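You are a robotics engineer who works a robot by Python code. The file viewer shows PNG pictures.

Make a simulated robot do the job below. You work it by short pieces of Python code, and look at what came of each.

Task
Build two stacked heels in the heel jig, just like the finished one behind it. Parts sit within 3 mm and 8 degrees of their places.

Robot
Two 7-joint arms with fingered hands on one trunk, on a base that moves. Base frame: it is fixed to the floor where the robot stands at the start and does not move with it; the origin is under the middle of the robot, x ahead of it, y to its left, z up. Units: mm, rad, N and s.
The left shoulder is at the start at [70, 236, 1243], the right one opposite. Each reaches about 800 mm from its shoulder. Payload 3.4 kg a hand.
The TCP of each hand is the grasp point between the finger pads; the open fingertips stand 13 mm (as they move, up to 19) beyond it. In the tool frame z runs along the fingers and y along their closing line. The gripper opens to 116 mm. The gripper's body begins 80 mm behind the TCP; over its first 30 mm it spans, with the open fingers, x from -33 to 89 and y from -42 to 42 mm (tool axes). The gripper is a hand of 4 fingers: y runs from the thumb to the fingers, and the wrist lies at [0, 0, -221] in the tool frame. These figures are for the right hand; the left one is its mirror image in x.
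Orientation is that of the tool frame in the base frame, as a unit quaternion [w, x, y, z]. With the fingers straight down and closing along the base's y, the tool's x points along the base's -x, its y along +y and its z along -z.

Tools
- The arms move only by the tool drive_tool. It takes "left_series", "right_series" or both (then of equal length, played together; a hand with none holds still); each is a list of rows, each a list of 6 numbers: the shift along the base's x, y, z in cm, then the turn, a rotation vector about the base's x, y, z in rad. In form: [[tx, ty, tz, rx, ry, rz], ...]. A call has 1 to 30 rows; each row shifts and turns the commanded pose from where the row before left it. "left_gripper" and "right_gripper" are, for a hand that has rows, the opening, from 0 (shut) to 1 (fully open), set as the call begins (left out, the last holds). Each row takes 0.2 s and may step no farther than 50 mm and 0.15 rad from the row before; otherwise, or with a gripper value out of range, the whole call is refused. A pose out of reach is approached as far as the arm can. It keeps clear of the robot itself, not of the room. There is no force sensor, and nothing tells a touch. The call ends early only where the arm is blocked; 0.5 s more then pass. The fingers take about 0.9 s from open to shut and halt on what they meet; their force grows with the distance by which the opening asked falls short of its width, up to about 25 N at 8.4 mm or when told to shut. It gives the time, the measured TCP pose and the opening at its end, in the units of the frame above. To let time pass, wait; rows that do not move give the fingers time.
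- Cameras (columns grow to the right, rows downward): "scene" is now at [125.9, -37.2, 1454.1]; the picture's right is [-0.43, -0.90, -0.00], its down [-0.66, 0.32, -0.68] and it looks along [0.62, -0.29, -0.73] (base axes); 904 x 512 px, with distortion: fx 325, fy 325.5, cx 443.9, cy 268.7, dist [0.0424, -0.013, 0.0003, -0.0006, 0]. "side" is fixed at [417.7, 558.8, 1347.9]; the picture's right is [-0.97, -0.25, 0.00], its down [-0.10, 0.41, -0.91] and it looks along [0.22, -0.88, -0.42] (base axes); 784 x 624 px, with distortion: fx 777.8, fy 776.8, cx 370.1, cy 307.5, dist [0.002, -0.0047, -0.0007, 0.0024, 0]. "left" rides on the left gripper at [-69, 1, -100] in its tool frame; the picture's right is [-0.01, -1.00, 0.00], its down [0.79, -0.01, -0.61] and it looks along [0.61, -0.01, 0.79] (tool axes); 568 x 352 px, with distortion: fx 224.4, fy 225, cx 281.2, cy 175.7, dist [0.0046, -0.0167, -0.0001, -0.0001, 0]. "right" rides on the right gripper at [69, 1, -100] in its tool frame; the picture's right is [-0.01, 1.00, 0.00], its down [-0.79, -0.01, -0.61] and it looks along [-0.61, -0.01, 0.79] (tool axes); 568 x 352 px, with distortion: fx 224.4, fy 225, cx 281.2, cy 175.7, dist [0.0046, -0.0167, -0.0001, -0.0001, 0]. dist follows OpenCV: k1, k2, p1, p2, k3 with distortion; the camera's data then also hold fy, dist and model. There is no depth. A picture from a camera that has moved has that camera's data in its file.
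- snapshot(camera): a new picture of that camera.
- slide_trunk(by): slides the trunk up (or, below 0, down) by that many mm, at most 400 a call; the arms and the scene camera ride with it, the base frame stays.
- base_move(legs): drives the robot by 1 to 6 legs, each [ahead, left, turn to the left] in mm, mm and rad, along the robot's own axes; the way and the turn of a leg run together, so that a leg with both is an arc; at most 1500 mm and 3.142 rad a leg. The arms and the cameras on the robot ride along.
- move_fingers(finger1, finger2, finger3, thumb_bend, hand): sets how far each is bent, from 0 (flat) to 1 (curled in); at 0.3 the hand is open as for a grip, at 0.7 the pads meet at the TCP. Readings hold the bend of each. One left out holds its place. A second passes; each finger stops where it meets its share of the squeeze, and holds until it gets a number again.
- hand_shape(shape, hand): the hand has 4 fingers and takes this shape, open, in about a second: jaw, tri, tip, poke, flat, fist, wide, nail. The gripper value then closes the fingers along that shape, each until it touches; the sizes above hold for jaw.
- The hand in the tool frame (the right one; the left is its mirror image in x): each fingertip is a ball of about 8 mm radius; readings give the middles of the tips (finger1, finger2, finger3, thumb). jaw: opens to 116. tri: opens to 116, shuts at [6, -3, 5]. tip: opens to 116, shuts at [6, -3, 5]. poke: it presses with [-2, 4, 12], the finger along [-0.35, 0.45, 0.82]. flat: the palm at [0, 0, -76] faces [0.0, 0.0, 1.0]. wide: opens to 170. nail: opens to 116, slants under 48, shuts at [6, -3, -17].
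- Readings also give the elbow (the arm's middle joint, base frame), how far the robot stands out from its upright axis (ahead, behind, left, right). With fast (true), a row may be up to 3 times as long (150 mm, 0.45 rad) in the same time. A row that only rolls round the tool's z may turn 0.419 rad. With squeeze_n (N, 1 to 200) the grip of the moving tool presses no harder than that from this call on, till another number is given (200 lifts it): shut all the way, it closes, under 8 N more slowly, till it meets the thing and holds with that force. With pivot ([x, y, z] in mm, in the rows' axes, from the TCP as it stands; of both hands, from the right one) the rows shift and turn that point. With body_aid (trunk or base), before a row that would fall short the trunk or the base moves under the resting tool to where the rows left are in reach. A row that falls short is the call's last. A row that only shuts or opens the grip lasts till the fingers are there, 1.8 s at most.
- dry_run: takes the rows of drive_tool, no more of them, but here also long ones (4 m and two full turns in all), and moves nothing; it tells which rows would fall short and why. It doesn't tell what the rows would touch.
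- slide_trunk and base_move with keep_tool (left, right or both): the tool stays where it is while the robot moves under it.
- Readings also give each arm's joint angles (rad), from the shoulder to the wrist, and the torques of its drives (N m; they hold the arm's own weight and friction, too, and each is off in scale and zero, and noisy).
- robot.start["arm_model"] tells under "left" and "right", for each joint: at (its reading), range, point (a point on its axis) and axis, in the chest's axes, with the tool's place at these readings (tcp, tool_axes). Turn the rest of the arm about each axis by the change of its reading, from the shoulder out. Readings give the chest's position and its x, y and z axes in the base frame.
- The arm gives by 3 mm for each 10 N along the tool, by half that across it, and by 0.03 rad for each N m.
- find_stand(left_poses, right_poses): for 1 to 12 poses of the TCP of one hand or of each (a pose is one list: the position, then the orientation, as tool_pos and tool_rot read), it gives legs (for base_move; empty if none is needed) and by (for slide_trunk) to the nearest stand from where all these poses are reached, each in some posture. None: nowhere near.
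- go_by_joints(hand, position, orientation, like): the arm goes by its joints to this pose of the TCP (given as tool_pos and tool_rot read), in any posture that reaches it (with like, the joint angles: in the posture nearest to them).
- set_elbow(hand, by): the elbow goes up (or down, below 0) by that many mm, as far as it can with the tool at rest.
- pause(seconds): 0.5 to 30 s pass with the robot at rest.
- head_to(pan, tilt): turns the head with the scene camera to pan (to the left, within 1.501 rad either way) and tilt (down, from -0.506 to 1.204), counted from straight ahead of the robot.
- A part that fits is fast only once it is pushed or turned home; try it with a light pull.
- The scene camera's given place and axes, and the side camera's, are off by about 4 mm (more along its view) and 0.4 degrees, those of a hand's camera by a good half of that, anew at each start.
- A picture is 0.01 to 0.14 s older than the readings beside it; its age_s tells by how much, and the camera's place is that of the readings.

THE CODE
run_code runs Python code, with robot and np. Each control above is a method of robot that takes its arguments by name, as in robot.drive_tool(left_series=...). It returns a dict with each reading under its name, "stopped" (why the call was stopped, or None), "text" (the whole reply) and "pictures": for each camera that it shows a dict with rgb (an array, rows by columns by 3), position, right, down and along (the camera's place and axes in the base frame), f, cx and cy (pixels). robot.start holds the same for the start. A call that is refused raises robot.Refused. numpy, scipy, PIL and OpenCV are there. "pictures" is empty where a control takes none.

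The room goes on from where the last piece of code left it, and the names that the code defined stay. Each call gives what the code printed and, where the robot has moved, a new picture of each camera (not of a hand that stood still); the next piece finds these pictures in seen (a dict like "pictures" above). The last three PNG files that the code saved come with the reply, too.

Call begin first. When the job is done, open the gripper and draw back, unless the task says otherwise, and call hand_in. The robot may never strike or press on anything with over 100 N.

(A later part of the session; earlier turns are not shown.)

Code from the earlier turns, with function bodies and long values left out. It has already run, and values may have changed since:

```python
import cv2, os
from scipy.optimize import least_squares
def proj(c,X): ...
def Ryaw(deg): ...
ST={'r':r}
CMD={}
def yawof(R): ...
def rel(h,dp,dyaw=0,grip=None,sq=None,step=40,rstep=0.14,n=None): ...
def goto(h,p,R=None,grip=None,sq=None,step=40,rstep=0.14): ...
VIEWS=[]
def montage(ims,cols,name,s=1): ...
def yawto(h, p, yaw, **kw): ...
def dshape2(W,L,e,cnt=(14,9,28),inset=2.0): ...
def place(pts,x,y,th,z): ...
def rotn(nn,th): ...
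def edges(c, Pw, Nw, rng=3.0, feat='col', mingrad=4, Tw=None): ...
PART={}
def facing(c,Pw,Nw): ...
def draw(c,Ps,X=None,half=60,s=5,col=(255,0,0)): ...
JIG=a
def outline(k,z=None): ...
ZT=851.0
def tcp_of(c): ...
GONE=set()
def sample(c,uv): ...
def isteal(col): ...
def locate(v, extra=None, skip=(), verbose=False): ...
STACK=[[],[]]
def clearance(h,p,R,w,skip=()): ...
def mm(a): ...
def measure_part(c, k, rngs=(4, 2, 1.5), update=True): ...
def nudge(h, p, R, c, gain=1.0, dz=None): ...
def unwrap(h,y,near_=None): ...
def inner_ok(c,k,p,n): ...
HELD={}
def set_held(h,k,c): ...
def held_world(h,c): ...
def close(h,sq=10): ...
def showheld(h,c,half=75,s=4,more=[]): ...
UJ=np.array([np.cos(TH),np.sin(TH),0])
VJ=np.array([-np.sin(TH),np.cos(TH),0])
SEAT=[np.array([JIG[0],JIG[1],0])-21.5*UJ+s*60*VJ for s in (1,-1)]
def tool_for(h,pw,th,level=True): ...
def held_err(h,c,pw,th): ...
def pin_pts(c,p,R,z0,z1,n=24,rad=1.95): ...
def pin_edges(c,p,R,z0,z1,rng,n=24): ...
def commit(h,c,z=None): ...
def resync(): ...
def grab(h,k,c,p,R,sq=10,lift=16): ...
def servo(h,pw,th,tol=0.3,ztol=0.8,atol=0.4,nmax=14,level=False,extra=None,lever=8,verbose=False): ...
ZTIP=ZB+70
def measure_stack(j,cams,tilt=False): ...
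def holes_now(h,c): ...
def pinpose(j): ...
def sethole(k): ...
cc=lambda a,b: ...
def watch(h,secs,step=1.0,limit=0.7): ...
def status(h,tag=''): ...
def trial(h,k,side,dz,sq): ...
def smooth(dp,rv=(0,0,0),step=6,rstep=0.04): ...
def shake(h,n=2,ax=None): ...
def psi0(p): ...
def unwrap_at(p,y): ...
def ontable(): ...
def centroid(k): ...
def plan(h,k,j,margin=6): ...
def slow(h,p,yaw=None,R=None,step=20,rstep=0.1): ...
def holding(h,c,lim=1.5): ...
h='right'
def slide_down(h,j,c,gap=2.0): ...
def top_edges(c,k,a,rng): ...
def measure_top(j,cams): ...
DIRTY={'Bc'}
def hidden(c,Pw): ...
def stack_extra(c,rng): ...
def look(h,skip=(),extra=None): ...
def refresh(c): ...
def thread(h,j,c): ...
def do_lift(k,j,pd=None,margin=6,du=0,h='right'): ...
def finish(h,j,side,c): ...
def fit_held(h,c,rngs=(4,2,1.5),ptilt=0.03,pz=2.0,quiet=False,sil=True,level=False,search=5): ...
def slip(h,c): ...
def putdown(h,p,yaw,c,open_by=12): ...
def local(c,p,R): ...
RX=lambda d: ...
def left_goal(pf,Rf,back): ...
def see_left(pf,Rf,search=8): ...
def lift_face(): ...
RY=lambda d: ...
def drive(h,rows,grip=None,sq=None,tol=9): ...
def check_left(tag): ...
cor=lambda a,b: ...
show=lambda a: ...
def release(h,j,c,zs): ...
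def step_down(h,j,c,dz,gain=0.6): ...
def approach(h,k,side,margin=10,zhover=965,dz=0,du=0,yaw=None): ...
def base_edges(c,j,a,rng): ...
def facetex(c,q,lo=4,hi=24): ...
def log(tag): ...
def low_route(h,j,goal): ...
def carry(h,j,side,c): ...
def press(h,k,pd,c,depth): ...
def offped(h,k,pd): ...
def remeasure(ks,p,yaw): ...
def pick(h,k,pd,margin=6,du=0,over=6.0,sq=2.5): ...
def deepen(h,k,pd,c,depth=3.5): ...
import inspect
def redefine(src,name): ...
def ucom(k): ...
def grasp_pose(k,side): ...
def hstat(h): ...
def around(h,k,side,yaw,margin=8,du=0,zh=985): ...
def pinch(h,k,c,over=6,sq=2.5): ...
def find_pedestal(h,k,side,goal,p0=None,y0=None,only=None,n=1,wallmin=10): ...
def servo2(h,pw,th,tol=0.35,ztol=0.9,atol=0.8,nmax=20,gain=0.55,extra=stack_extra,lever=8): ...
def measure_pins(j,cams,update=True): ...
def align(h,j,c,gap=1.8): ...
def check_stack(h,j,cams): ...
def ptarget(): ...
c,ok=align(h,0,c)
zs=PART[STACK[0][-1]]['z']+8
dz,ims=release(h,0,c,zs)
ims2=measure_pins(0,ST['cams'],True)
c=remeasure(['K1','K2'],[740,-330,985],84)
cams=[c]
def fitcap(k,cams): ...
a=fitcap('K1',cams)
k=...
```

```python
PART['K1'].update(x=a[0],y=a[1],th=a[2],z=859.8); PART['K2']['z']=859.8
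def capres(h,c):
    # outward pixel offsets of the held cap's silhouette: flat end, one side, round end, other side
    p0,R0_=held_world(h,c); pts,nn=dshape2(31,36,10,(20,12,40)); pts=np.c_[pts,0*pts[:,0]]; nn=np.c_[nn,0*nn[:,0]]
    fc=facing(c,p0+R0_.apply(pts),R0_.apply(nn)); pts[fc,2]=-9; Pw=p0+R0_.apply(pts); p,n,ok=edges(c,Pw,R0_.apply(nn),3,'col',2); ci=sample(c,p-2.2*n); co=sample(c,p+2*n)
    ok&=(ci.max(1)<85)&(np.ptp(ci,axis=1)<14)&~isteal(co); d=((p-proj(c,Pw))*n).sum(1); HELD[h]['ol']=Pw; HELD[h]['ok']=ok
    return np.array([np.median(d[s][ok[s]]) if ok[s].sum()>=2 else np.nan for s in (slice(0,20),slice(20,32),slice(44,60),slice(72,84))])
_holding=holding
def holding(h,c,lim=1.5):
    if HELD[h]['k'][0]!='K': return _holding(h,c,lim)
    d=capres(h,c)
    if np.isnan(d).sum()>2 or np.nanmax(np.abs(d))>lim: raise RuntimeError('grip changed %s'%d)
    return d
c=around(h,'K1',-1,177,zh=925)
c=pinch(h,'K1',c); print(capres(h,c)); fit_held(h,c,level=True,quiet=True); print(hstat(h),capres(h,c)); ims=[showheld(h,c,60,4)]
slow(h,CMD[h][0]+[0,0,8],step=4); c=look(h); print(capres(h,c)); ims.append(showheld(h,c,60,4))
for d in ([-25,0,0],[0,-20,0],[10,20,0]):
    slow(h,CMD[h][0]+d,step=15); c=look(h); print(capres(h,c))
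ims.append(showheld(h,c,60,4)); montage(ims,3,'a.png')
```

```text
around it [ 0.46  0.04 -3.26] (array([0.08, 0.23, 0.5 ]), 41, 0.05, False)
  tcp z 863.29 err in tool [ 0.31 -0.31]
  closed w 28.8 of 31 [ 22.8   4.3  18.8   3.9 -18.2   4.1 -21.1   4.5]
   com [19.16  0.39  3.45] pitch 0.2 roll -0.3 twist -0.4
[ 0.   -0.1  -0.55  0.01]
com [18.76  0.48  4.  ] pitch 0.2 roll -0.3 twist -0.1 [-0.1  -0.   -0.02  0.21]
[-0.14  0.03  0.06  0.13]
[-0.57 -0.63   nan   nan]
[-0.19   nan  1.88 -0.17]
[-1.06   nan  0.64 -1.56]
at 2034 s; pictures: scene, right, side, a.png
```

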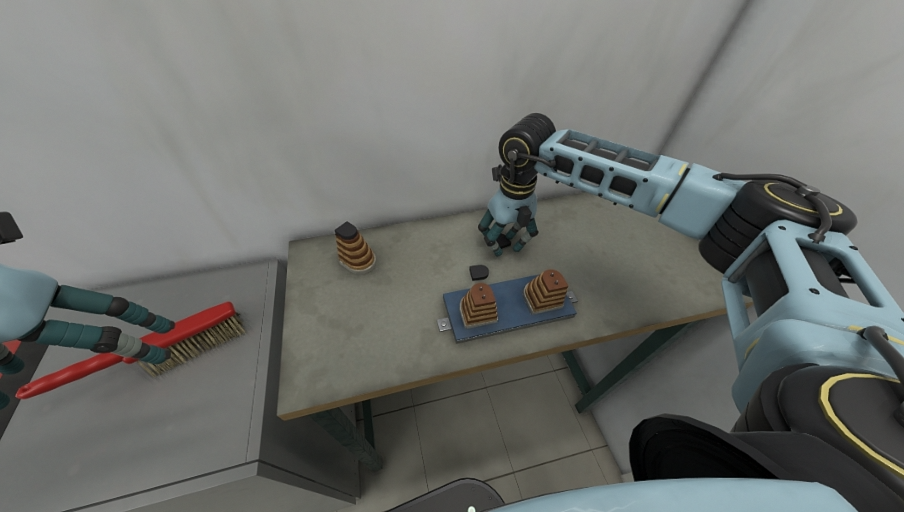

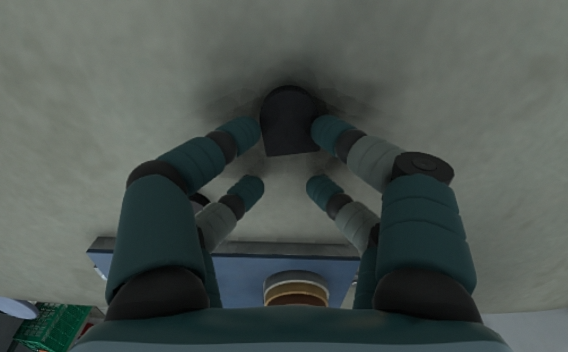

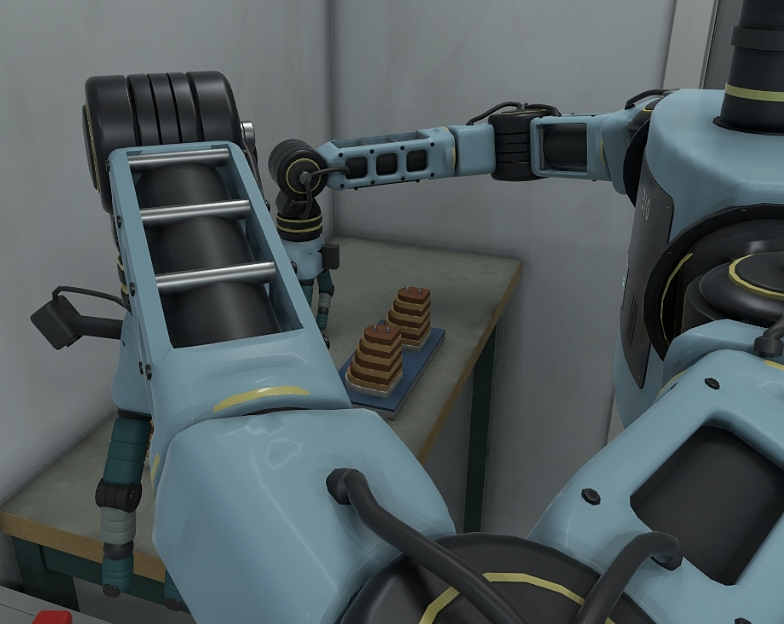

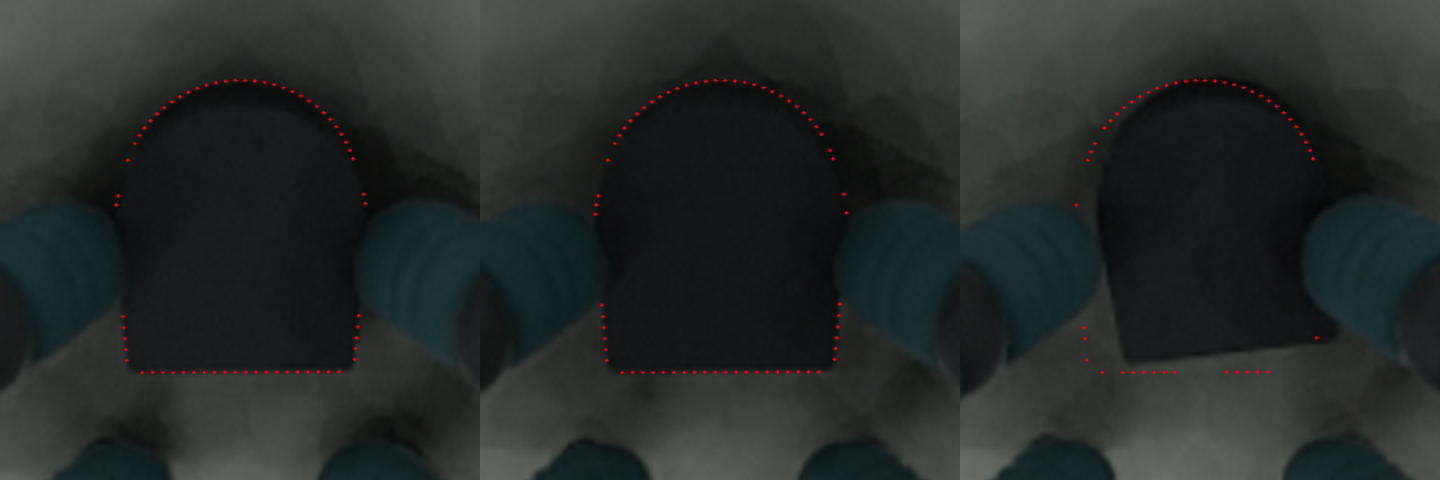

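```python
ims=[]
for v in VIEWS[-5:]:
    cc=locate(v,skip=tuple(DIRTY)); print(tcp_of(cc)[0],v['cmd'][0],np.array(v['tips'])[:,1:].ravel())
    im=v['rgb'][60:220,200:370].astype(float); im=np.clip(255*(im/140)**0.6,0,255).astype(np.uint8); ims.append(cv2.resize(im,None,fx=3,fy=3,interpolation=cv2.INTER_CUBIC))
montage(ims,3,'a.png')
```

```text
[ 760.31 -359.75  863.11] [ 762.75 -359.59  859.14] [ 22.8   4.3  18.8   3.9 -18.2   4.1 -21.1   4.5]
[ 760.21 -359.98  868.74] [ 762.75 -359.59  867.14] [ 22.8   4.3  18.8   3.9 -18.2   4.1 -21.1   4.5]
[ 736.29 -360.2   869.95] [ 737.75 -359.59  867.14] [ 20.2   5.   20.4   5.5 -20.    3.7 -21.4   5.7]
[ 736.48 -380.23  869.04] [ 737.75 -379.59  867.14] [ 21.    4.   20.4   5.5 -20.    3.7 -19.6   4. ]
[ 744.4  -360.3   869.84] [ 747.75 -359.59  867.14] [ 20.6   4.2  20.4   5.5 -20.    3.7 -19.6   4. ]
at 2034 s; pictures: a.png
```

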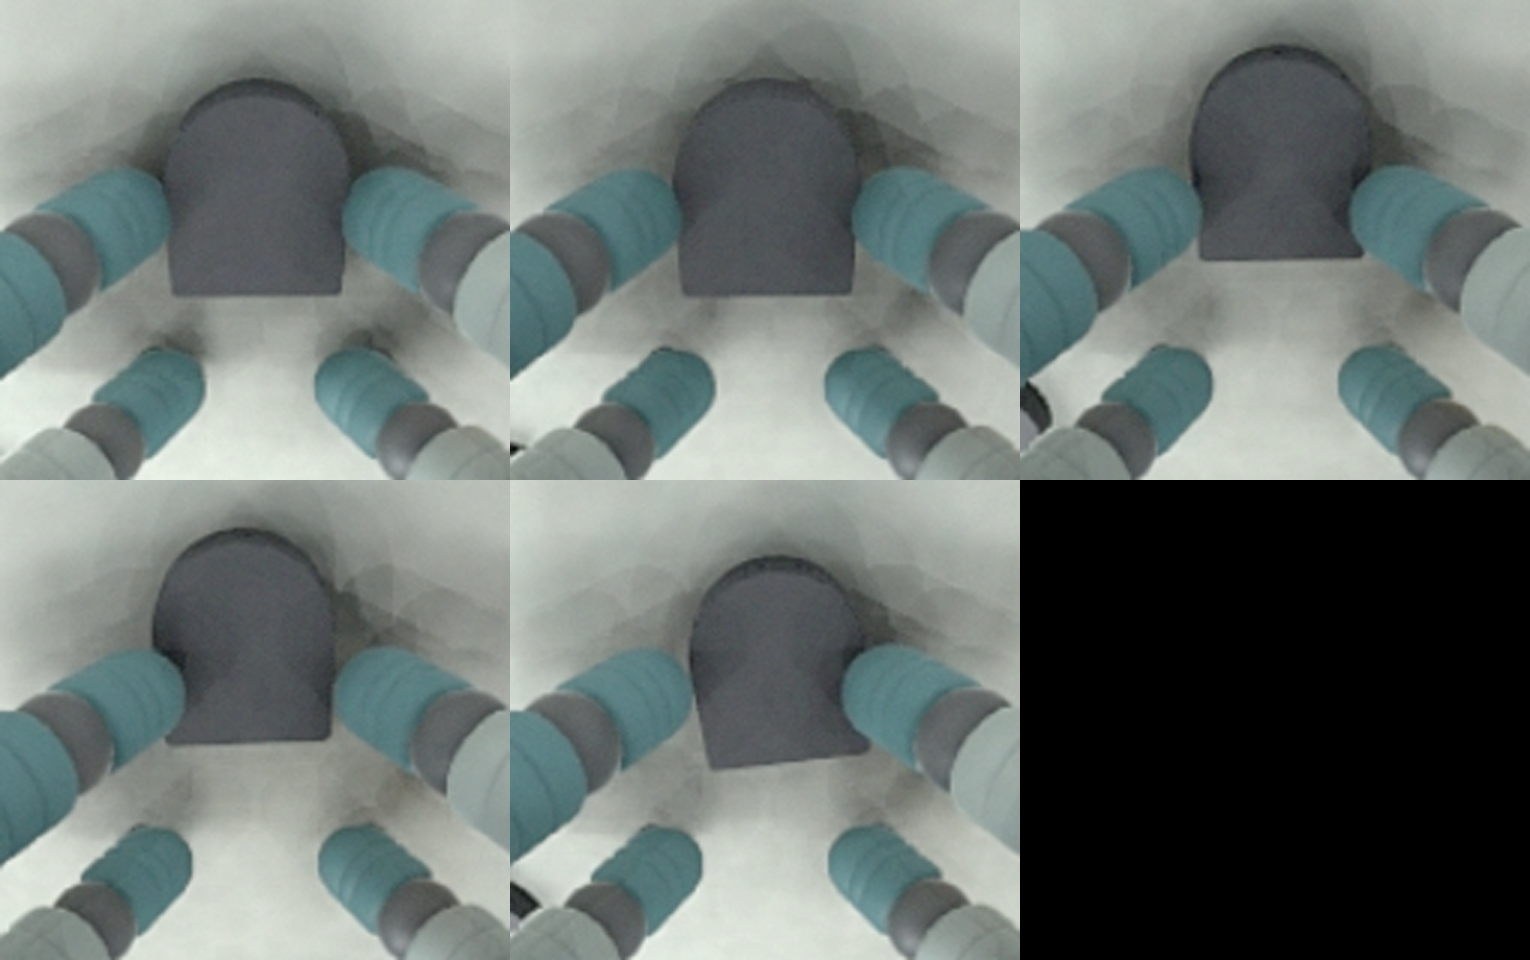

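```python
ST['hold']=None; GONE.discard('K1')
slow(h,CMD[h][0]+[0,0,14],step=6); drive(h,[[0]*6]*3,grip=44/116,sq=6); slow(h,CMD[h][0]+[0,0,20],step=10)
c=look(h); q=PART['K1']; q['x']-=16; q['y']-=2; q['th']+=np.radians(5)
print(measure_part(c,'K1',rngs=(8,6,4,2,1.5))); print(measure_part(c,'K1'),q)
montage([draw(c,[outline('K1')],centroid('K1'),60,4)],1,'a.png')
J=JIG[:2]
for su in (1,-1):
    for sv in (1,-1): print(su,sv,J+su*47.5*UJ[:2]+sv*110*VJ[:2])
print(JIG)
```

```text
(array([-0.25, -1.21,  2.28]), 51, 0.09, False)
(array([-0.  , -0.  ,  0.01]), 51, 0.08, False) {'x': np.float64(756.8075254140031), 'y': np.float64(-363.42202306368404), 'th': np.float64(0.07339219788622571), 'z': 859.8, 'W': 31, 'L': 36, 'e': 10}
1 1 [ 670.68 -198.17]
1 -1 [ 647.03 -416.9 ]
-1 1 [ 576.23 -187.96]
-1 -1 [ 552.58 -406.69]
[ 611.63 -302.43   -0.11  866.6    94.87  219.94]
at 2039 s; pictures: scene, right, side, a.png
```

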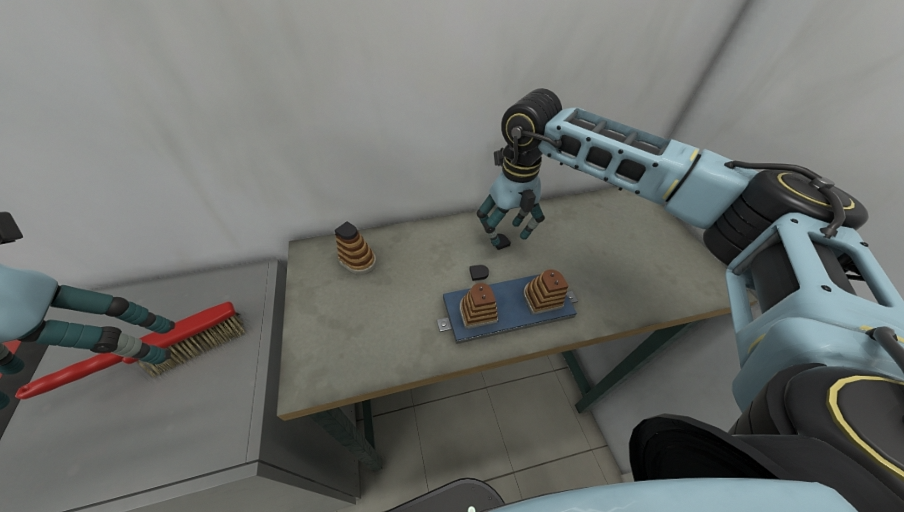

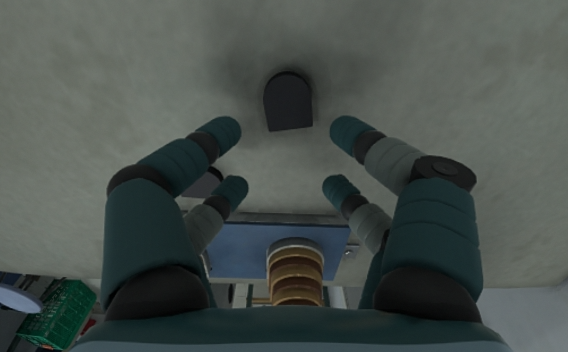

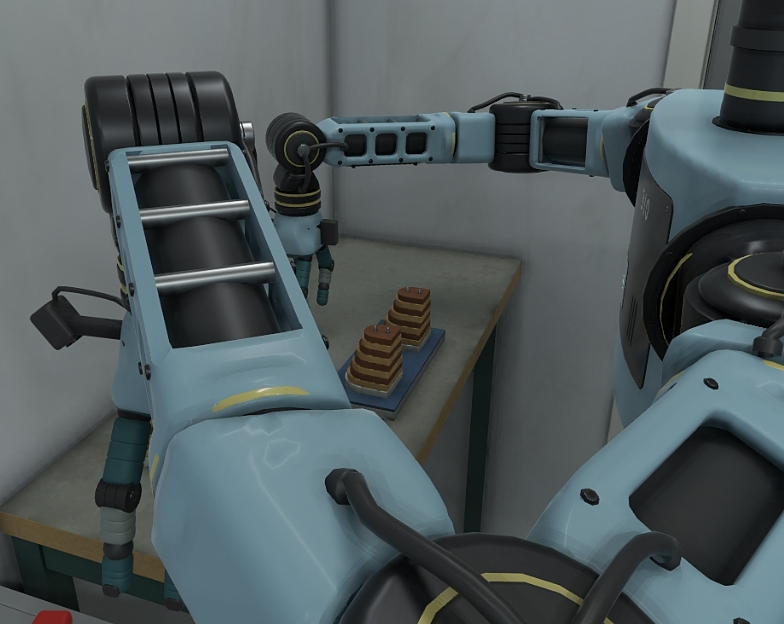

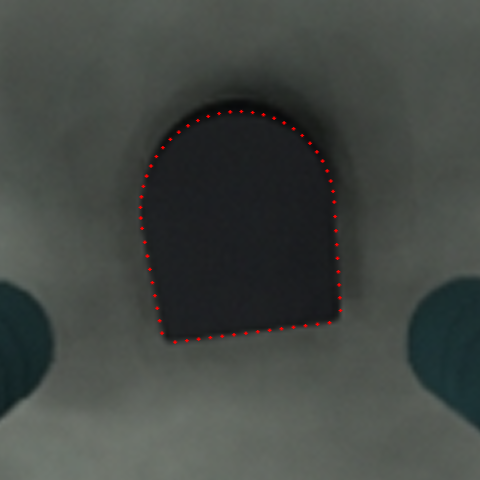

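```python
p,y,w=grasp_pose('K1',-1); y=unwrap_at(p,y); print(p,y)
def around(h,k,side,yaw,margin=8,du=0,dv=0,zh=None,dz=-1.2):
    def target():
        p,y,w=grasp_pose(k,side); R=Ryaw(y); return p+[0,0,dz]+du*np.array([np.cos(PART[k]['th']),np.sin(PART[k]['th']),0])+R.apply([0,dv,0]),R,w
    p,R,w=target()
    if zh is not None:
        if CMD[h][0][2]<zh-1: goto(h,[*CMD[h][0][:2],zh])
        yawto(h,[p[0],p[1],zh],yaw,grip=(w+margin)/116)
    yawto(h,[p[0],p[1],ZT+13+35],yaw,grip=(w+margin)/116)
    c=look(h,skip=(k,)); measure_part(c,k); p,R,w=target(); nudge(h,p+[0,0,15],R,c)
    for i in range(4):
        c=look(h,skip=(k,)); measure_part(c,k); p,R,w=target()
        if np.linalg.norm((p-tcp_of(c)[0])[:2])<1.0: break
        nudge(h,p+[0,0,15],R,c,gain=0.8)
    for attempt in range(4):
        for i in range(5):
            p,R,w=target(); e=R.inv().apply(p-tcp_of(c)[0])
            if i>0 and abs(e[0])<0.5 and abs(e[1])<0.9: break
            nudge(h,p+[0,0,2.6],R,c,gain=0.85 if i else 1); c=look(h,skip=(k,)); measure_part(c,k)
        rel(h,[0,0,(p-tcp_of(c)[0])[2]-0.4]); c=look(h,skip=(k,)); measure_part(c,k); p,R,w=target(); e=R.inv().apply(p-tcp_of(c)[0])
        if abs(e[0])<0.9 and abs(e[1])<1.5: break
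        rel(h,[0,0,3.5]); c=look(h,skip=(k,)); measure_part(c,k)
    print('  tcp z',tcp_of(c)[0][2].round(2),'err in tool',e[:2]); return c
c=around(h,'K1',-1,y)
c=pinch(h,'K1',c); fit_held(h,c,level=True,quiet=True); print(hstat(h),capres(h,c)); ims=[showheld(h,c,60,4)]
slow(h,CMD[h][0]+[0,0,17],step=4); c=look(h); print(capres(h,c),tcp_of(c)[0],ST['r']['chest position']); ims.append(showheld(h,c,60,4))
for d in ([-6,6,0],[-10,10,0],[-10,10,0]):
    slow(h,CMD[h][0]+d,step=4); c=look(h); d=capres(h,c); print(d,tcp_of(c)[0],ST['r']['chest position'],np.array(ST['r']['right_fingertips'])[:,1])
    if np.isnan(d).any() or np.abs(d).max()>1: break
ims.append(showheld(h,c,60,4)); montage(ims,3,'a.png')
```

```text
[ 744.36 -364.34  864.  ] 184.2050631880697
  tcp z 863.45 err in tool [0.03 0.1 ]
  closed w 28.0 of 31 [ 21.8   3.9  17.8   2.8 -15.6   3.4 -21.8   4.1]
   com [18.78  0.9   3.51] pitch -0.1 roll -0.1 twist 0.5
com [18.54  0.9   3.83] pitch -0.1 roll -0.1 twist 0.5 [-0.03  0.02  0.01  0.02]
[-0.21 -0.29  0.07  0.28] [ 744.26 -364.13  879.26] [232.8, -53.3, 1161.4]
[-0.23 -0.29  0.08  0.28] [ 738.43 -357.74  878.12] [232.8, -53.3, 1161.4] [ 21.8  17.8 -15.6 -21.8]
[-0.21 -0.25  0.07  0.3 ] [ 727.78 -348.03  877.65] [232.8, -53.3, 1161.4] [ 21.8  17.8 -15.6 -21.8]
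[-0.25 -0.29  0.04  0.26] [ 718.29 -338.21  878.54] [232.8, -53.3, 1161.4] [ 21.8  17.8 -15.6 -21.8]
at 2055 s; pictures: scene, right, side, a.png
```

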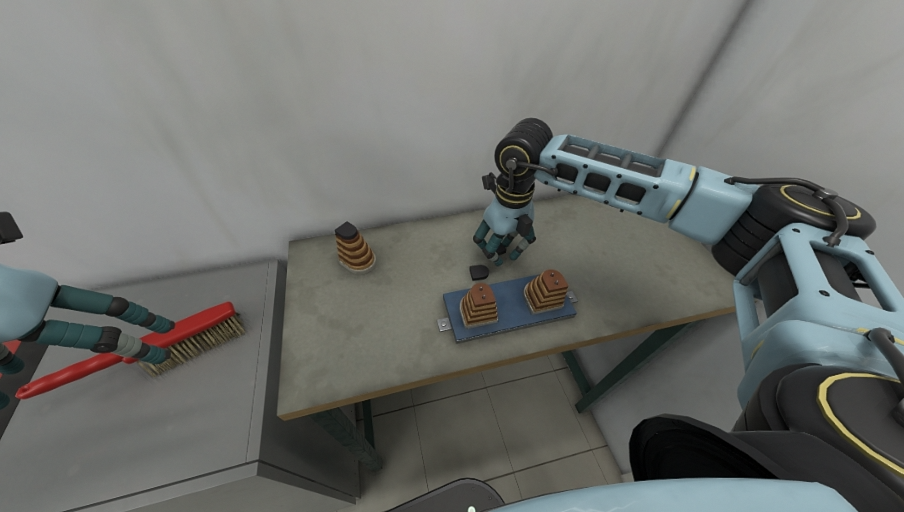

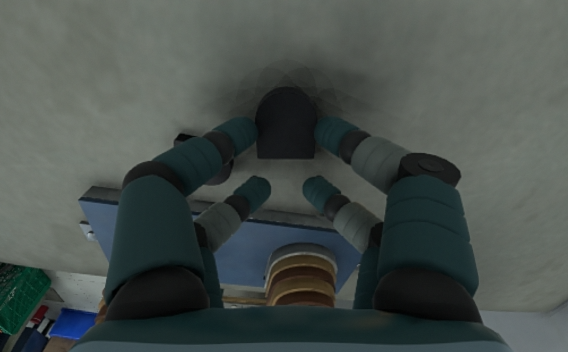

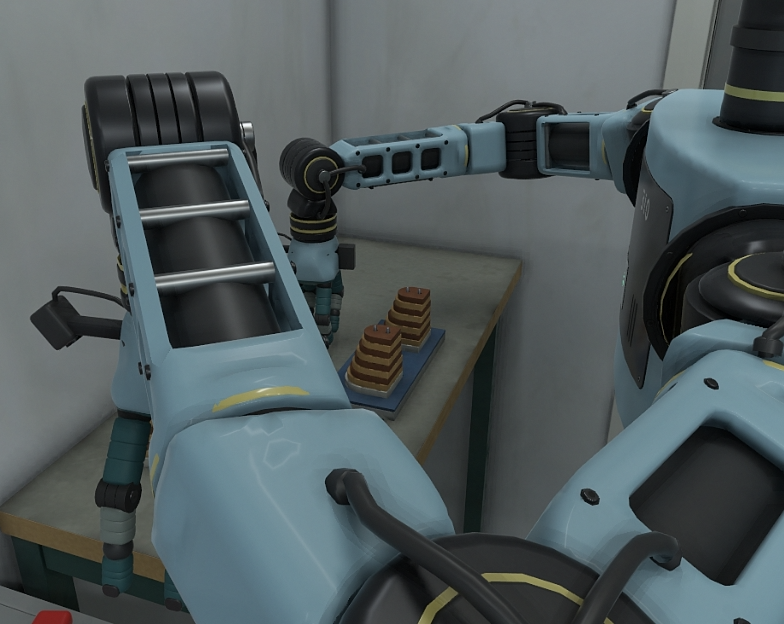

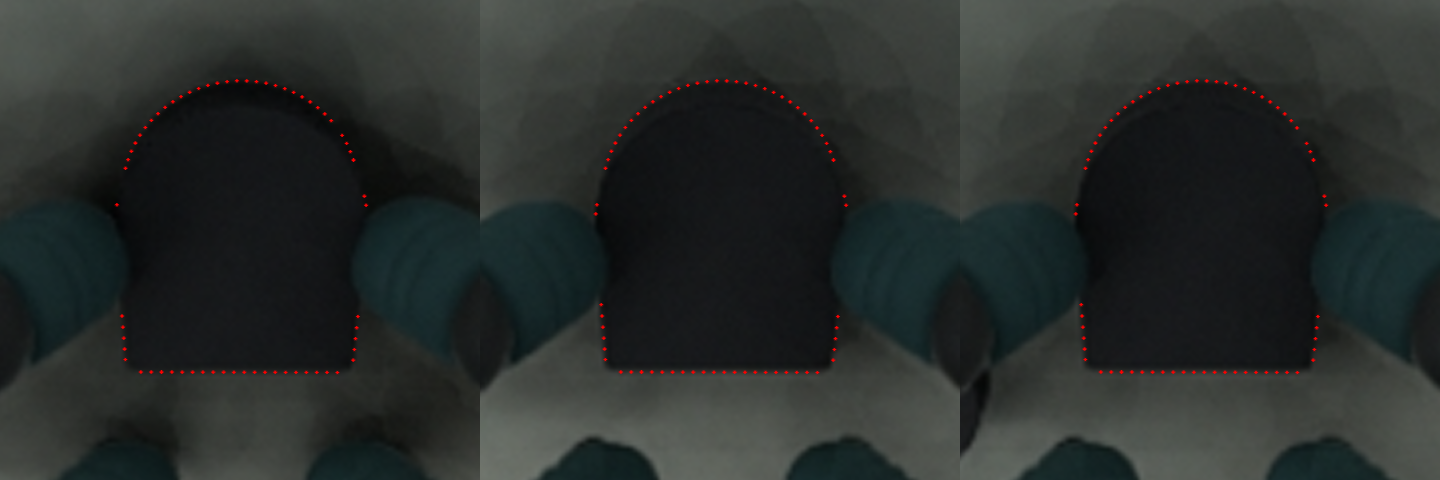

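```python
redefine(inspect.getsource(find_pedestal).replace('for du in (-6,-3,0,3,6)','for du in (-11,-9,-6,-3,0,3,6,9,11)').replace("[[-19,s*(w/2+5),0]","[[-19,s*(w/2+2),0]"),'find_pedestal')
print(measure_part(c,'K2',update=False))
out=find_pedestal(h,'K1',-1,174,tcp_of(c)[0],ST['yaw_right'],n=10)
for o in out: print(o, (o['p']+Ryaw(o['y']).apply([19,0,0])-centroid('K2'))[:2])
```

```text
(array([ 0.84, -0.71, -1.79]), 23, 0.06, False)
{'cost': 95, 'b': 'K2', 'y': np.float64(261.7481941258494), 'p': array([ 696.72, -314.31,  869.5 ]), 'm': np.float64(7.9), 'y0': np.float64(184.2050631880697), 'cl': ('jig', 3.9), 'path': ('K2', 6.7), 'side': -1} [ -1.58 -10.89]
{'cost': 96, 'b': 'K2', 'y': np.float64(273.7481941258494), 'p': array([ 701.99, -314.62,  869.5 ]), 'm': np.float64(8.0), 'y0': np.float64(184.2050631880697), 'cl': ('jig', 6.4), 'path': ('K2', 6.7), 'side': -1} [ -0.28 -11.04]
{'cost': 100, 'b': 'K2', 'y': np.float64(276.7481941258494), 'p': array([ 703.56, -314.53,  869.5 ]), 'm': np.float64(7.9), 'y0': np.float64(184.2050631880697), 'cl': ('jig', 7.2), 'path': ('K2', 6.7), 'side': -1} [  0.3  -11.04]
{'cost': 101, 'b': 'K2', 'y': np.float64(270.7481941258494), 'p': array([ 700.42, -314.63,  869.5 ]), 'm': np.float64(7.8), 'y0': np.float64(184.2050631880697), 'cl': ('jig', 5.8), 'path': ('K2', 6.7), 'side': -1} [ -0.86 -11.01]
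{'cost': 101, 'b': 'K2', 'y': np.float64(264.7481941258494), 'p': array([ 698.28, -314.5 ,  869.5 ]), 'm': np.float64(7.7), 'y0': np.float64(184.2050631880697), 'cl': ('jig', 5.5), 'path': ('K2', 6.7), 'side': -1} [ -1.01 -10.95]
{'cost': 105, 'b': 'K2', 'y': np.float64(267.7481941258494), 'p': array([ 698.85, -314.56,  869.5 ]), 'm': np.float64(7.6), 'y0': np.float64(184.2050631880697), 'cl': ('jig', 5.2), 'path': ('K2', 6.7), 'side': -1} [ -1.43 -10.95]
{'cost': 106, 'b': 'K2', 'y': np.float64(279.7481941258494), 'p': array([ 705.12, -314.36,  869.5 ]), 'm': np.float64(7.7), 'y0': np.float64(184.2050631880697), 'cl': ('jig', 8.0), 'path': ('K2', 6.7), 'side': -1} [  0.88 -11.01]
{'cost': 109, 'b': 'K2', 'y': np.float64(285.7481941258494), 'p': array([ 707.25, -314.04,  869.5 ]), 'm': np.float64(7.7), 'y0': np.float64(184.2050631880697), 'cl': ('jig', 9.0), 'path': ('K2', 6.7), 'side': -1} [  1.06 -11.13]
{'cost': 109, 'b': 'K2', 'y': np.float64(282.7481941258494), 'p': array([ 705.7 , -314.32,  869.5 ]), 'm': np.float64(7.7), 'y0': np.float64(184.2050631880697), 'cl': ('jig', 8.0), 'path': ('K2', 6.7), 'side': -1} [  0.48 -11.17]
{'cost': 138, 'b': 'K2', 'y': np.float64(81.74819412584938), 'p': array([ 702.18, -276.7 ,  869.5 ]), 'm': np.float64(7.9), 'y0': np.float64(184.2050631880697), 'cl': ('jig', 5.0), 'path': ('K2', 6.7), 'side': -1} [ -1.58 -10.89]
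at 2055 s; pictures: none, as the robot has not moved
```

```python
pd=out[1]; off=CMD[h][0]-tcp_of(c)[0]
slow(h,[*CMD[h][0][:2],CMD[h][0][2]+2],step=4)
slow(h,[pd['p'][0]+off[0],pd['p'][1]+off[1],CMD[h][0][2]],yaw=pd['y'],step=6,rstep=0.06); c=look(h,skip=('K2',)); print(capres(h,c),tcp_of(c)[0],pd['p'],np.array(ST['r']['right_fingertips'])[:,1])
ims=[showheld(h,c,70,4)]
def gam(im): return np.clip(255*(im/160.)**0.6,0,255).astype(np.uint8)
montage([gam(i) for i in ims],1,'a.png')
```

```text
[-0.29 -0.34  0.06  0.2 ] [ 701.24 -314.92  880.76] [ 701.99 -314.62  869.5 ] [ 21.8  17.8 -15.6 -21.8]
at 2063 s; pictures: scene, right, side, a.png
```

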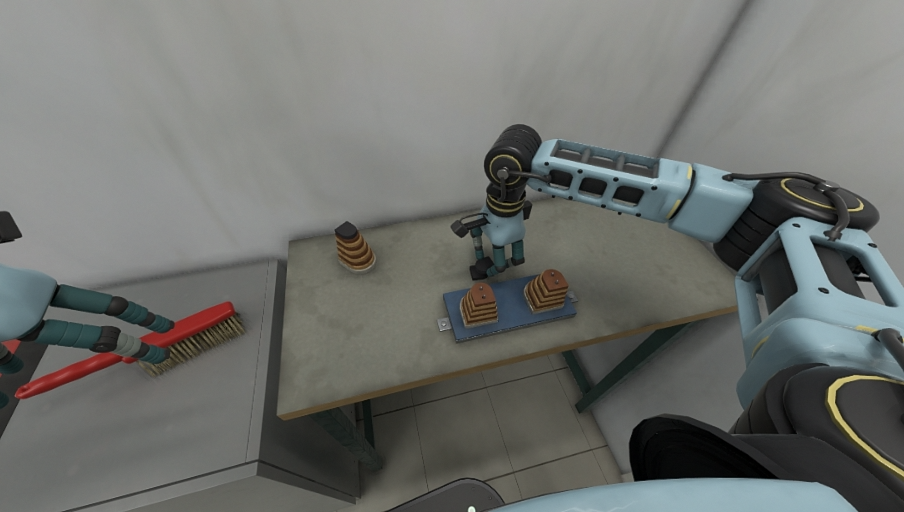

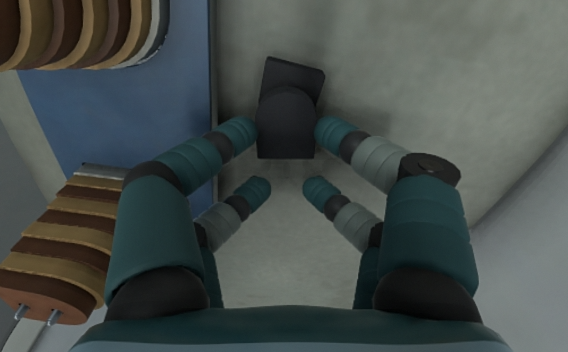

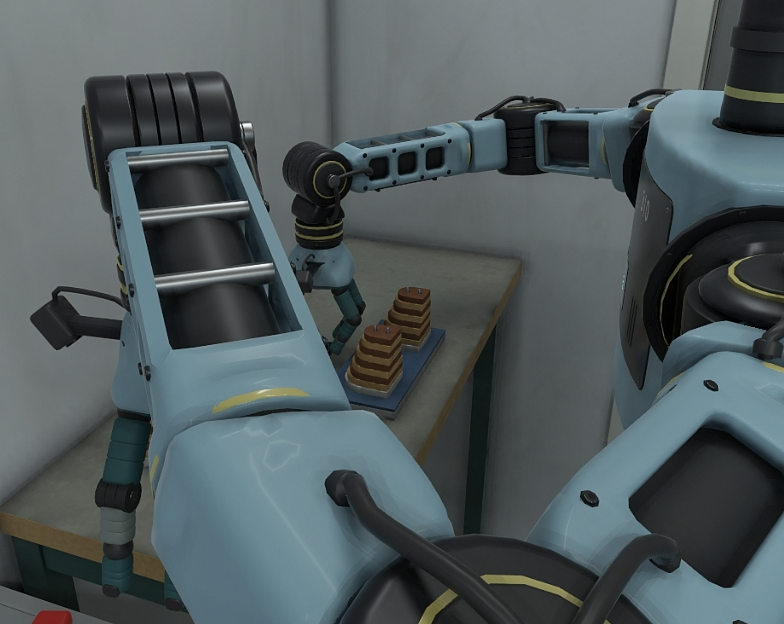

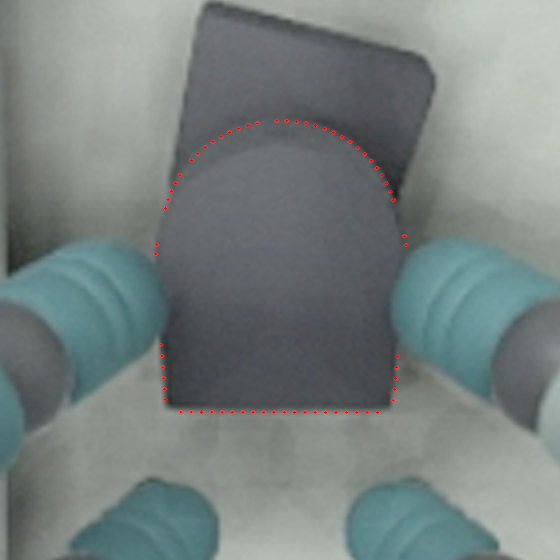

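```python
pd['p']=pd['p']-Ryaw(pd['y']).apply([0,0.8,0])
c=press(h,'K1',pd,c,3.2); drive(h,[[0]*6]*2,sq=3); c=look(h,skip=('K2',)); print(capres(h,c)); ims=[showheld(h,c,70,4)]
DIRTY.add('K2')
slow(h,CMD[h][0]+[0,0,13],step=4); c=look(h); print(capres(h,c))
slow(h,[735,-340,CMD[h][0][2]],yaw=200,step=6,rstep=0.06); c=look(h); print(capres(h,c)); fit_held(h,c,quiet=True); print(hstat(h),capres(h,c),np.array(ST['r']['right_fingertips'])[:,1:].ravel()); ims.append(showheld(h,c,70,4))
montage([gam(i) for i in ims],2,'a.png')
```

```text
pressed: tcp z err -0.18 [ 1.05 -0.73]
[ 0.12 -0.04 -0.61 -0.36]
[-1.36 -0.17  0.76 -0.72]
[-1.42 -0.15  0.6  -0.79]
com [18.38  1.08  3.03] pitch 0.2 roll 0.0 twist 0.3 [ 0.02 -0.01 -0.03  0.07] [ 21.8   3.9  17.7   3.3 -15.    2.5 -21.4   3.6]
at 2077 s; pictures: scene, right, side, a.png
```

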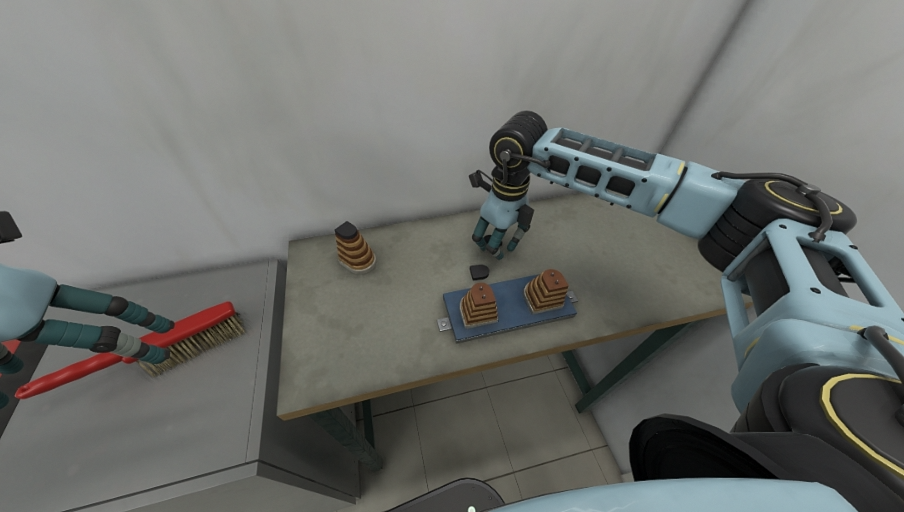

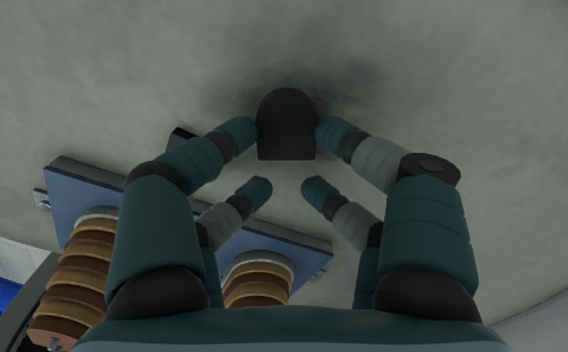

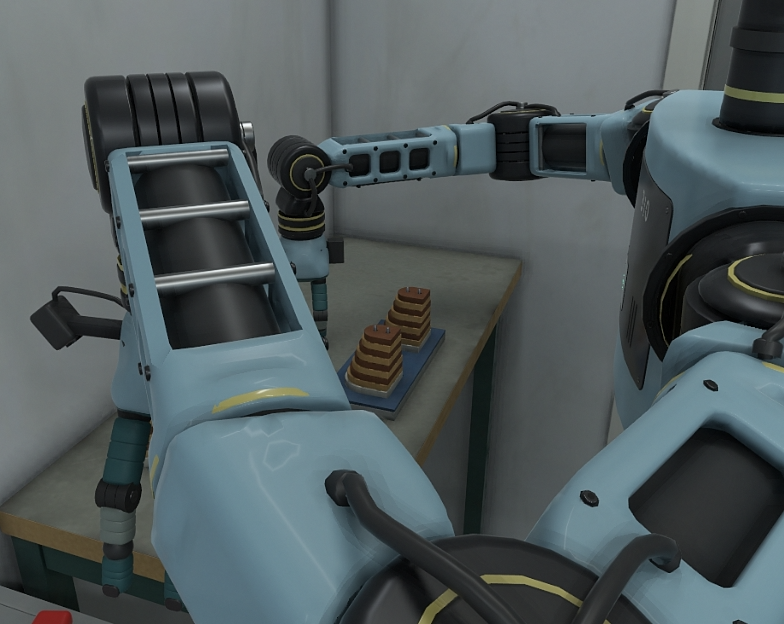

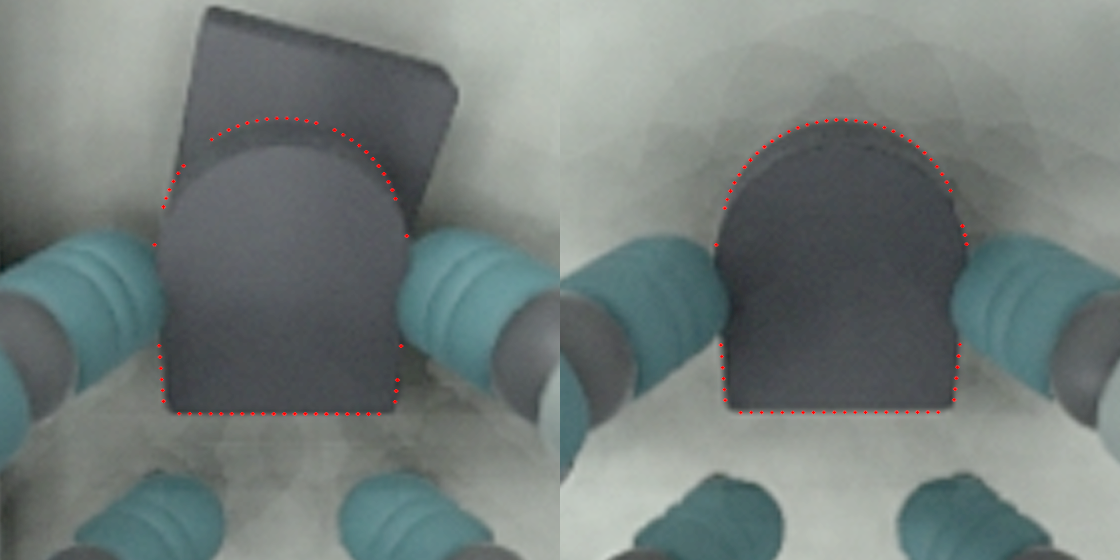

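```python
off=CMD[h][0]-tcp_of(c)[0]
slow(h,[pd['p'][0]+off[0],pd['p'][1]+off[1],CMD[h][0][2]],yaw=pd['y'],step=6,rstep=0.06); c=look(h,skip=('K2',)); print(capres(h,c))
c=press(h,'K1',pd,c,4.9); c=look(h,skip=('K2',)); print(capres(h,c)); ims=[showheld(h,c,70,4)]
slow(h,CMD[h][0]+[0,0,15],step=4); c=look(h); print(capres(h,c))
slow(h,[735,-340,CMD[h][0][2]],yaw=200,step=6,rstep=0.06); c=look(h); print(capres(h,c)); fit_held(h,c,quiet=True); print(hstat(h),capres(h,c),np.array(ST['r']['right_fingertips'])[:,1:].ravel()); ims.append(showheld(h,c,70,4))
montage([gam(i) for i in ims],2,'a.png')
```

```text
[ 0.   -0.04  0.14  0.06]
  pressed: tcp z err 0.08 [0.35 0.9 ]
[-0.7  -0.17  0.81  0.04]
[-1.81 -0.82  1.26 -0.24]
[-1.89 -0.81  1.06 -0.26]
com [18.45  1.04  1.67] pitch 0.4 roll 0.2 twist 0.4 [ 0.    0.01 -0.    0.08] [ 21.8   3.9  17.7   3.3 -15.    2.5 -21.4   3.6]
at 2094 s; pictures: scene, side, a.png
```

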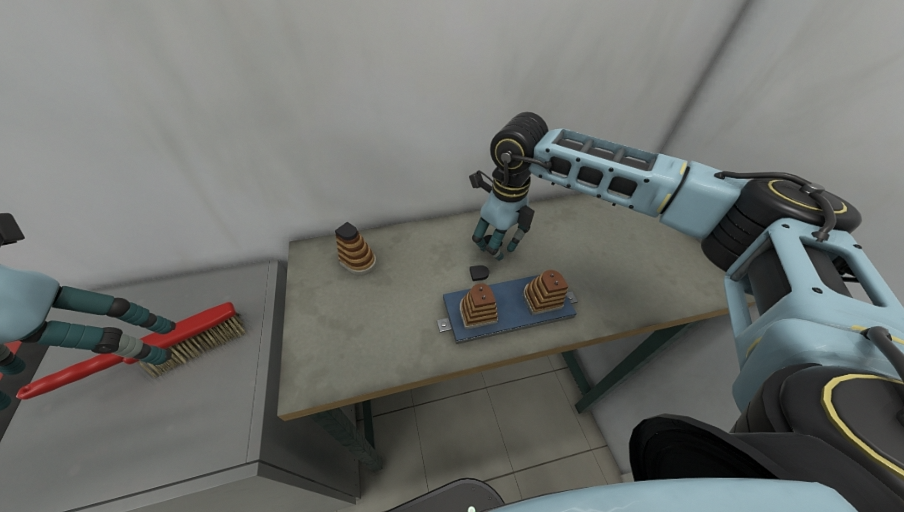

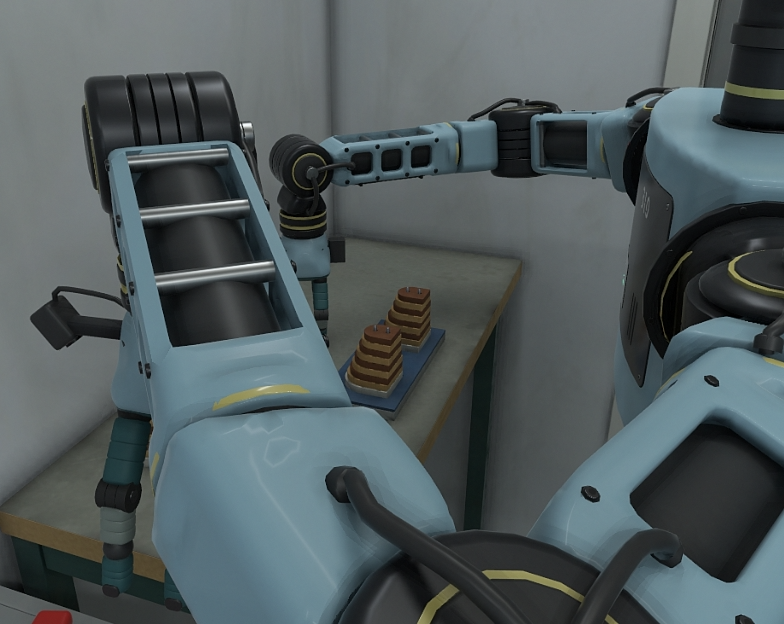

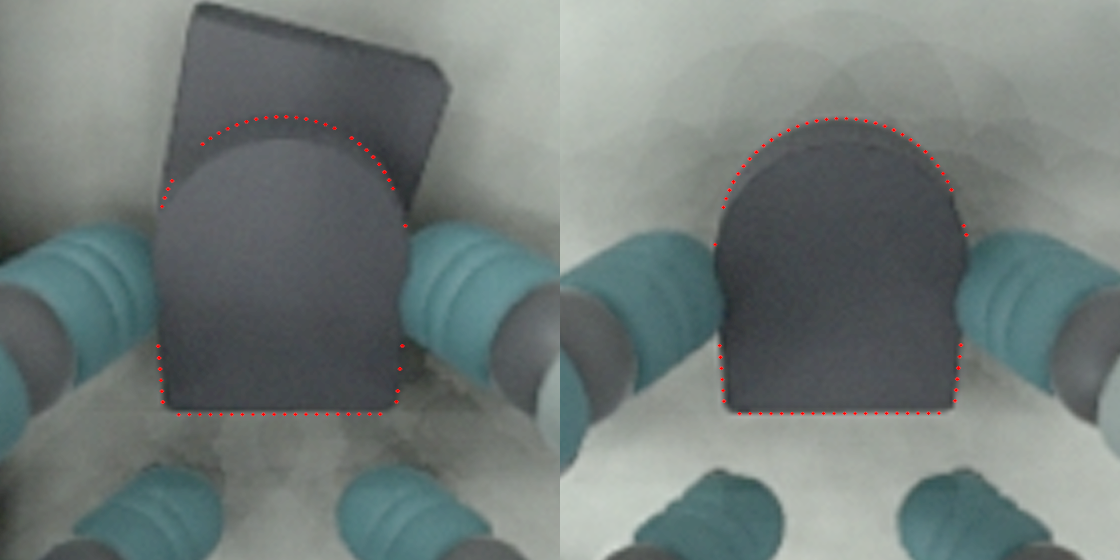

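```python
def carry_cap(h,j,c,y0=173.8):
    pw,th=pinpose(j); p,R=tool_for(h,pw+[0,0,ZTIP+9+20],th,False); y=yawof(R); y=y+360*round((y0-y)/360); S=(SEAT[j]+128*UJ)[:2]
    print(clearance(h,[*S,CMD[h][0][2]],Ryaw(y),28,skip=(HELD[h]['k'],)))
    slow(h,[*S,CMD[h][0][2]],yaw=y,step=8,rstep=0.06); c=look(h); print('  staged',holding(h,c,1.0))
    slow(h,[*S,974],step=10); c=look(h); print('  up',holding(h,c,1.2)); fit_held(h,c,quiet=True,pz=0.5,ptilt=0.02); print('  ',hstat(h),capres(h,c))
    slow(h,[p[0],p[1],974],yaw=y,step=10); c=look(h,extra=stack_extra); print('  over pins',capres(h,c)); return c
c=carry_cap(h,1,c)
c,ok=align(h,1,c); print(ok,capres(h,c))
montage([gam(showheld(h,c,75,5))],1,'a.png')
```

```text
[('jig', 32.2), ('K2', 39.0), ('W2', 51.2)]
  staged [ 0.01 -0.04  0.01  0.11]
  up [-0.03 -0.14 -0.02  0.07]
   com [18.4   1.02  1.81] pitch 0.4 roll 0.4 twist 0.4 [ 0.01 -0.03  0.02  0.07]
  over pins [-0.09 -0.06  0.35  0.14]
   servo [[0.3, -0.1, -4.5], [-0.3, 0.6, 0.0], [0.2, 0.1, 0.1]] -0.12 (0, [42, 32, 2]) True
True [-0.11 -0.11  2.43  0.1 ]
at 2109 s; pictures: scene, right, side, a.png
```

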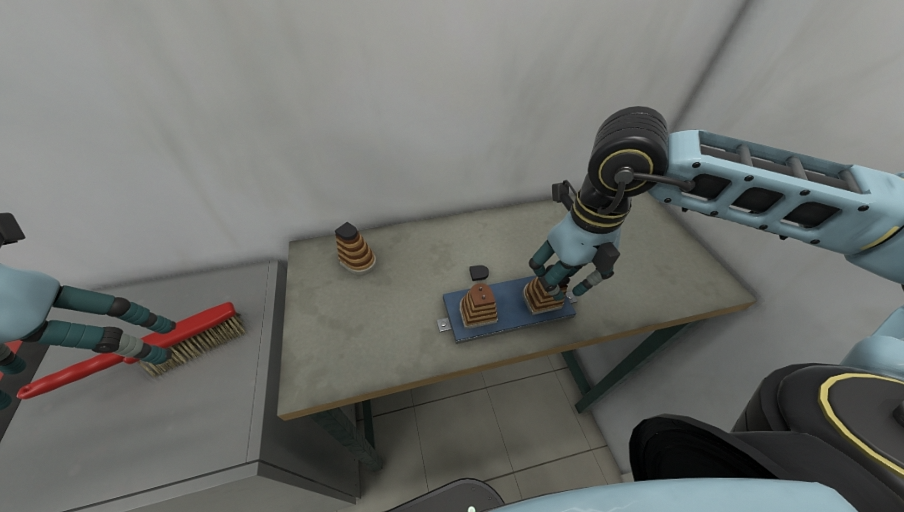

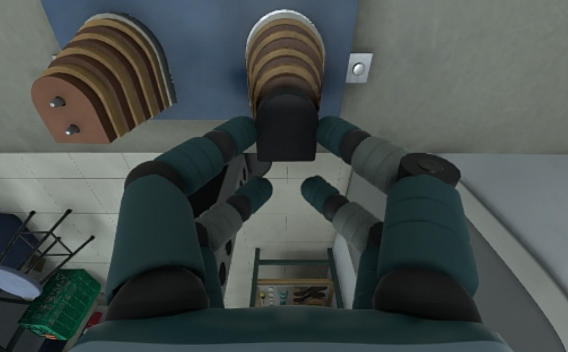

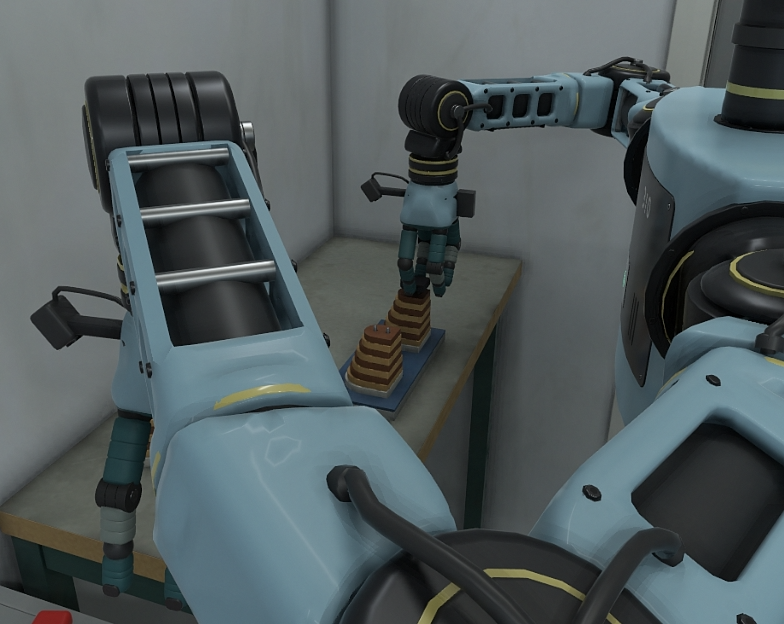

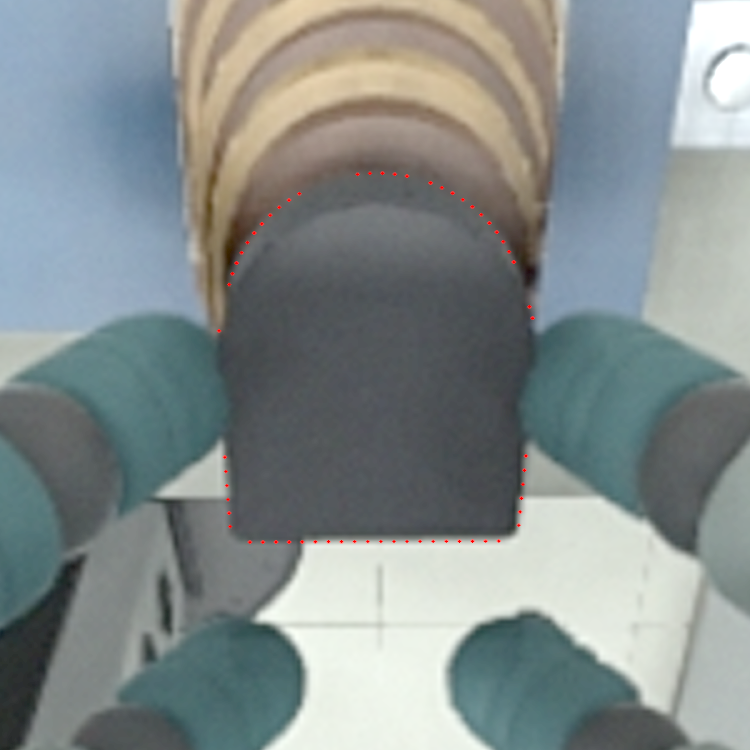

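```python
def cap_step(h,j,c,dz,gain=0.5):
    pw,th=pinpose(j); e,a=held_err(h,c,pw,th); z0=held_world(h,c)[0][2]
    rel(h,[gain*e[0],gain*e[1],-dz],step=3); c=look(h,extra=stack_extra); e,a=held_err(h,c,pw,th); z=held_world(h,c)[0][2]; d=capres(h,c)
    print('   z %.1f went %.1f/%.1f xy %.1f %.1f'%(z,z0-z,dz,e[0],e[1]),d,np.array(ST['r']['right_fingertips'])[[0,3],1:].ravel()); return c,z,d
ims=[]
for dz in (3.2,2.5,2.0):
    c,z,d=cap_step(h,1,c,dz); ims.append(gam(showheld(h,c,60,4)))
    if abs(d[0])>1.0 or z<948.6: break
montage(ims,3,'a.png')
```

```text
z 953.4 went 2.5/3.2 xy 0.1 -0.2 [-0.11 -0.11  0.46  0.13] [ 21.8   3.9 -21.4   3.6]
   z 950.0 went 3.3/2.5 xy 0.5 0.1 [-0.11 -0.09  0.13  0.08] [ 21.8   3.9 -21.4   3.6]
   z 948.5 went 1.5/2.0 xy 0.2 -0.0 [-0.11  0.03  0.11  0.07] [ 21.8   3.9 -21.4   3.6]
at 2112 s; pictures: scene, right, side, a.png
```

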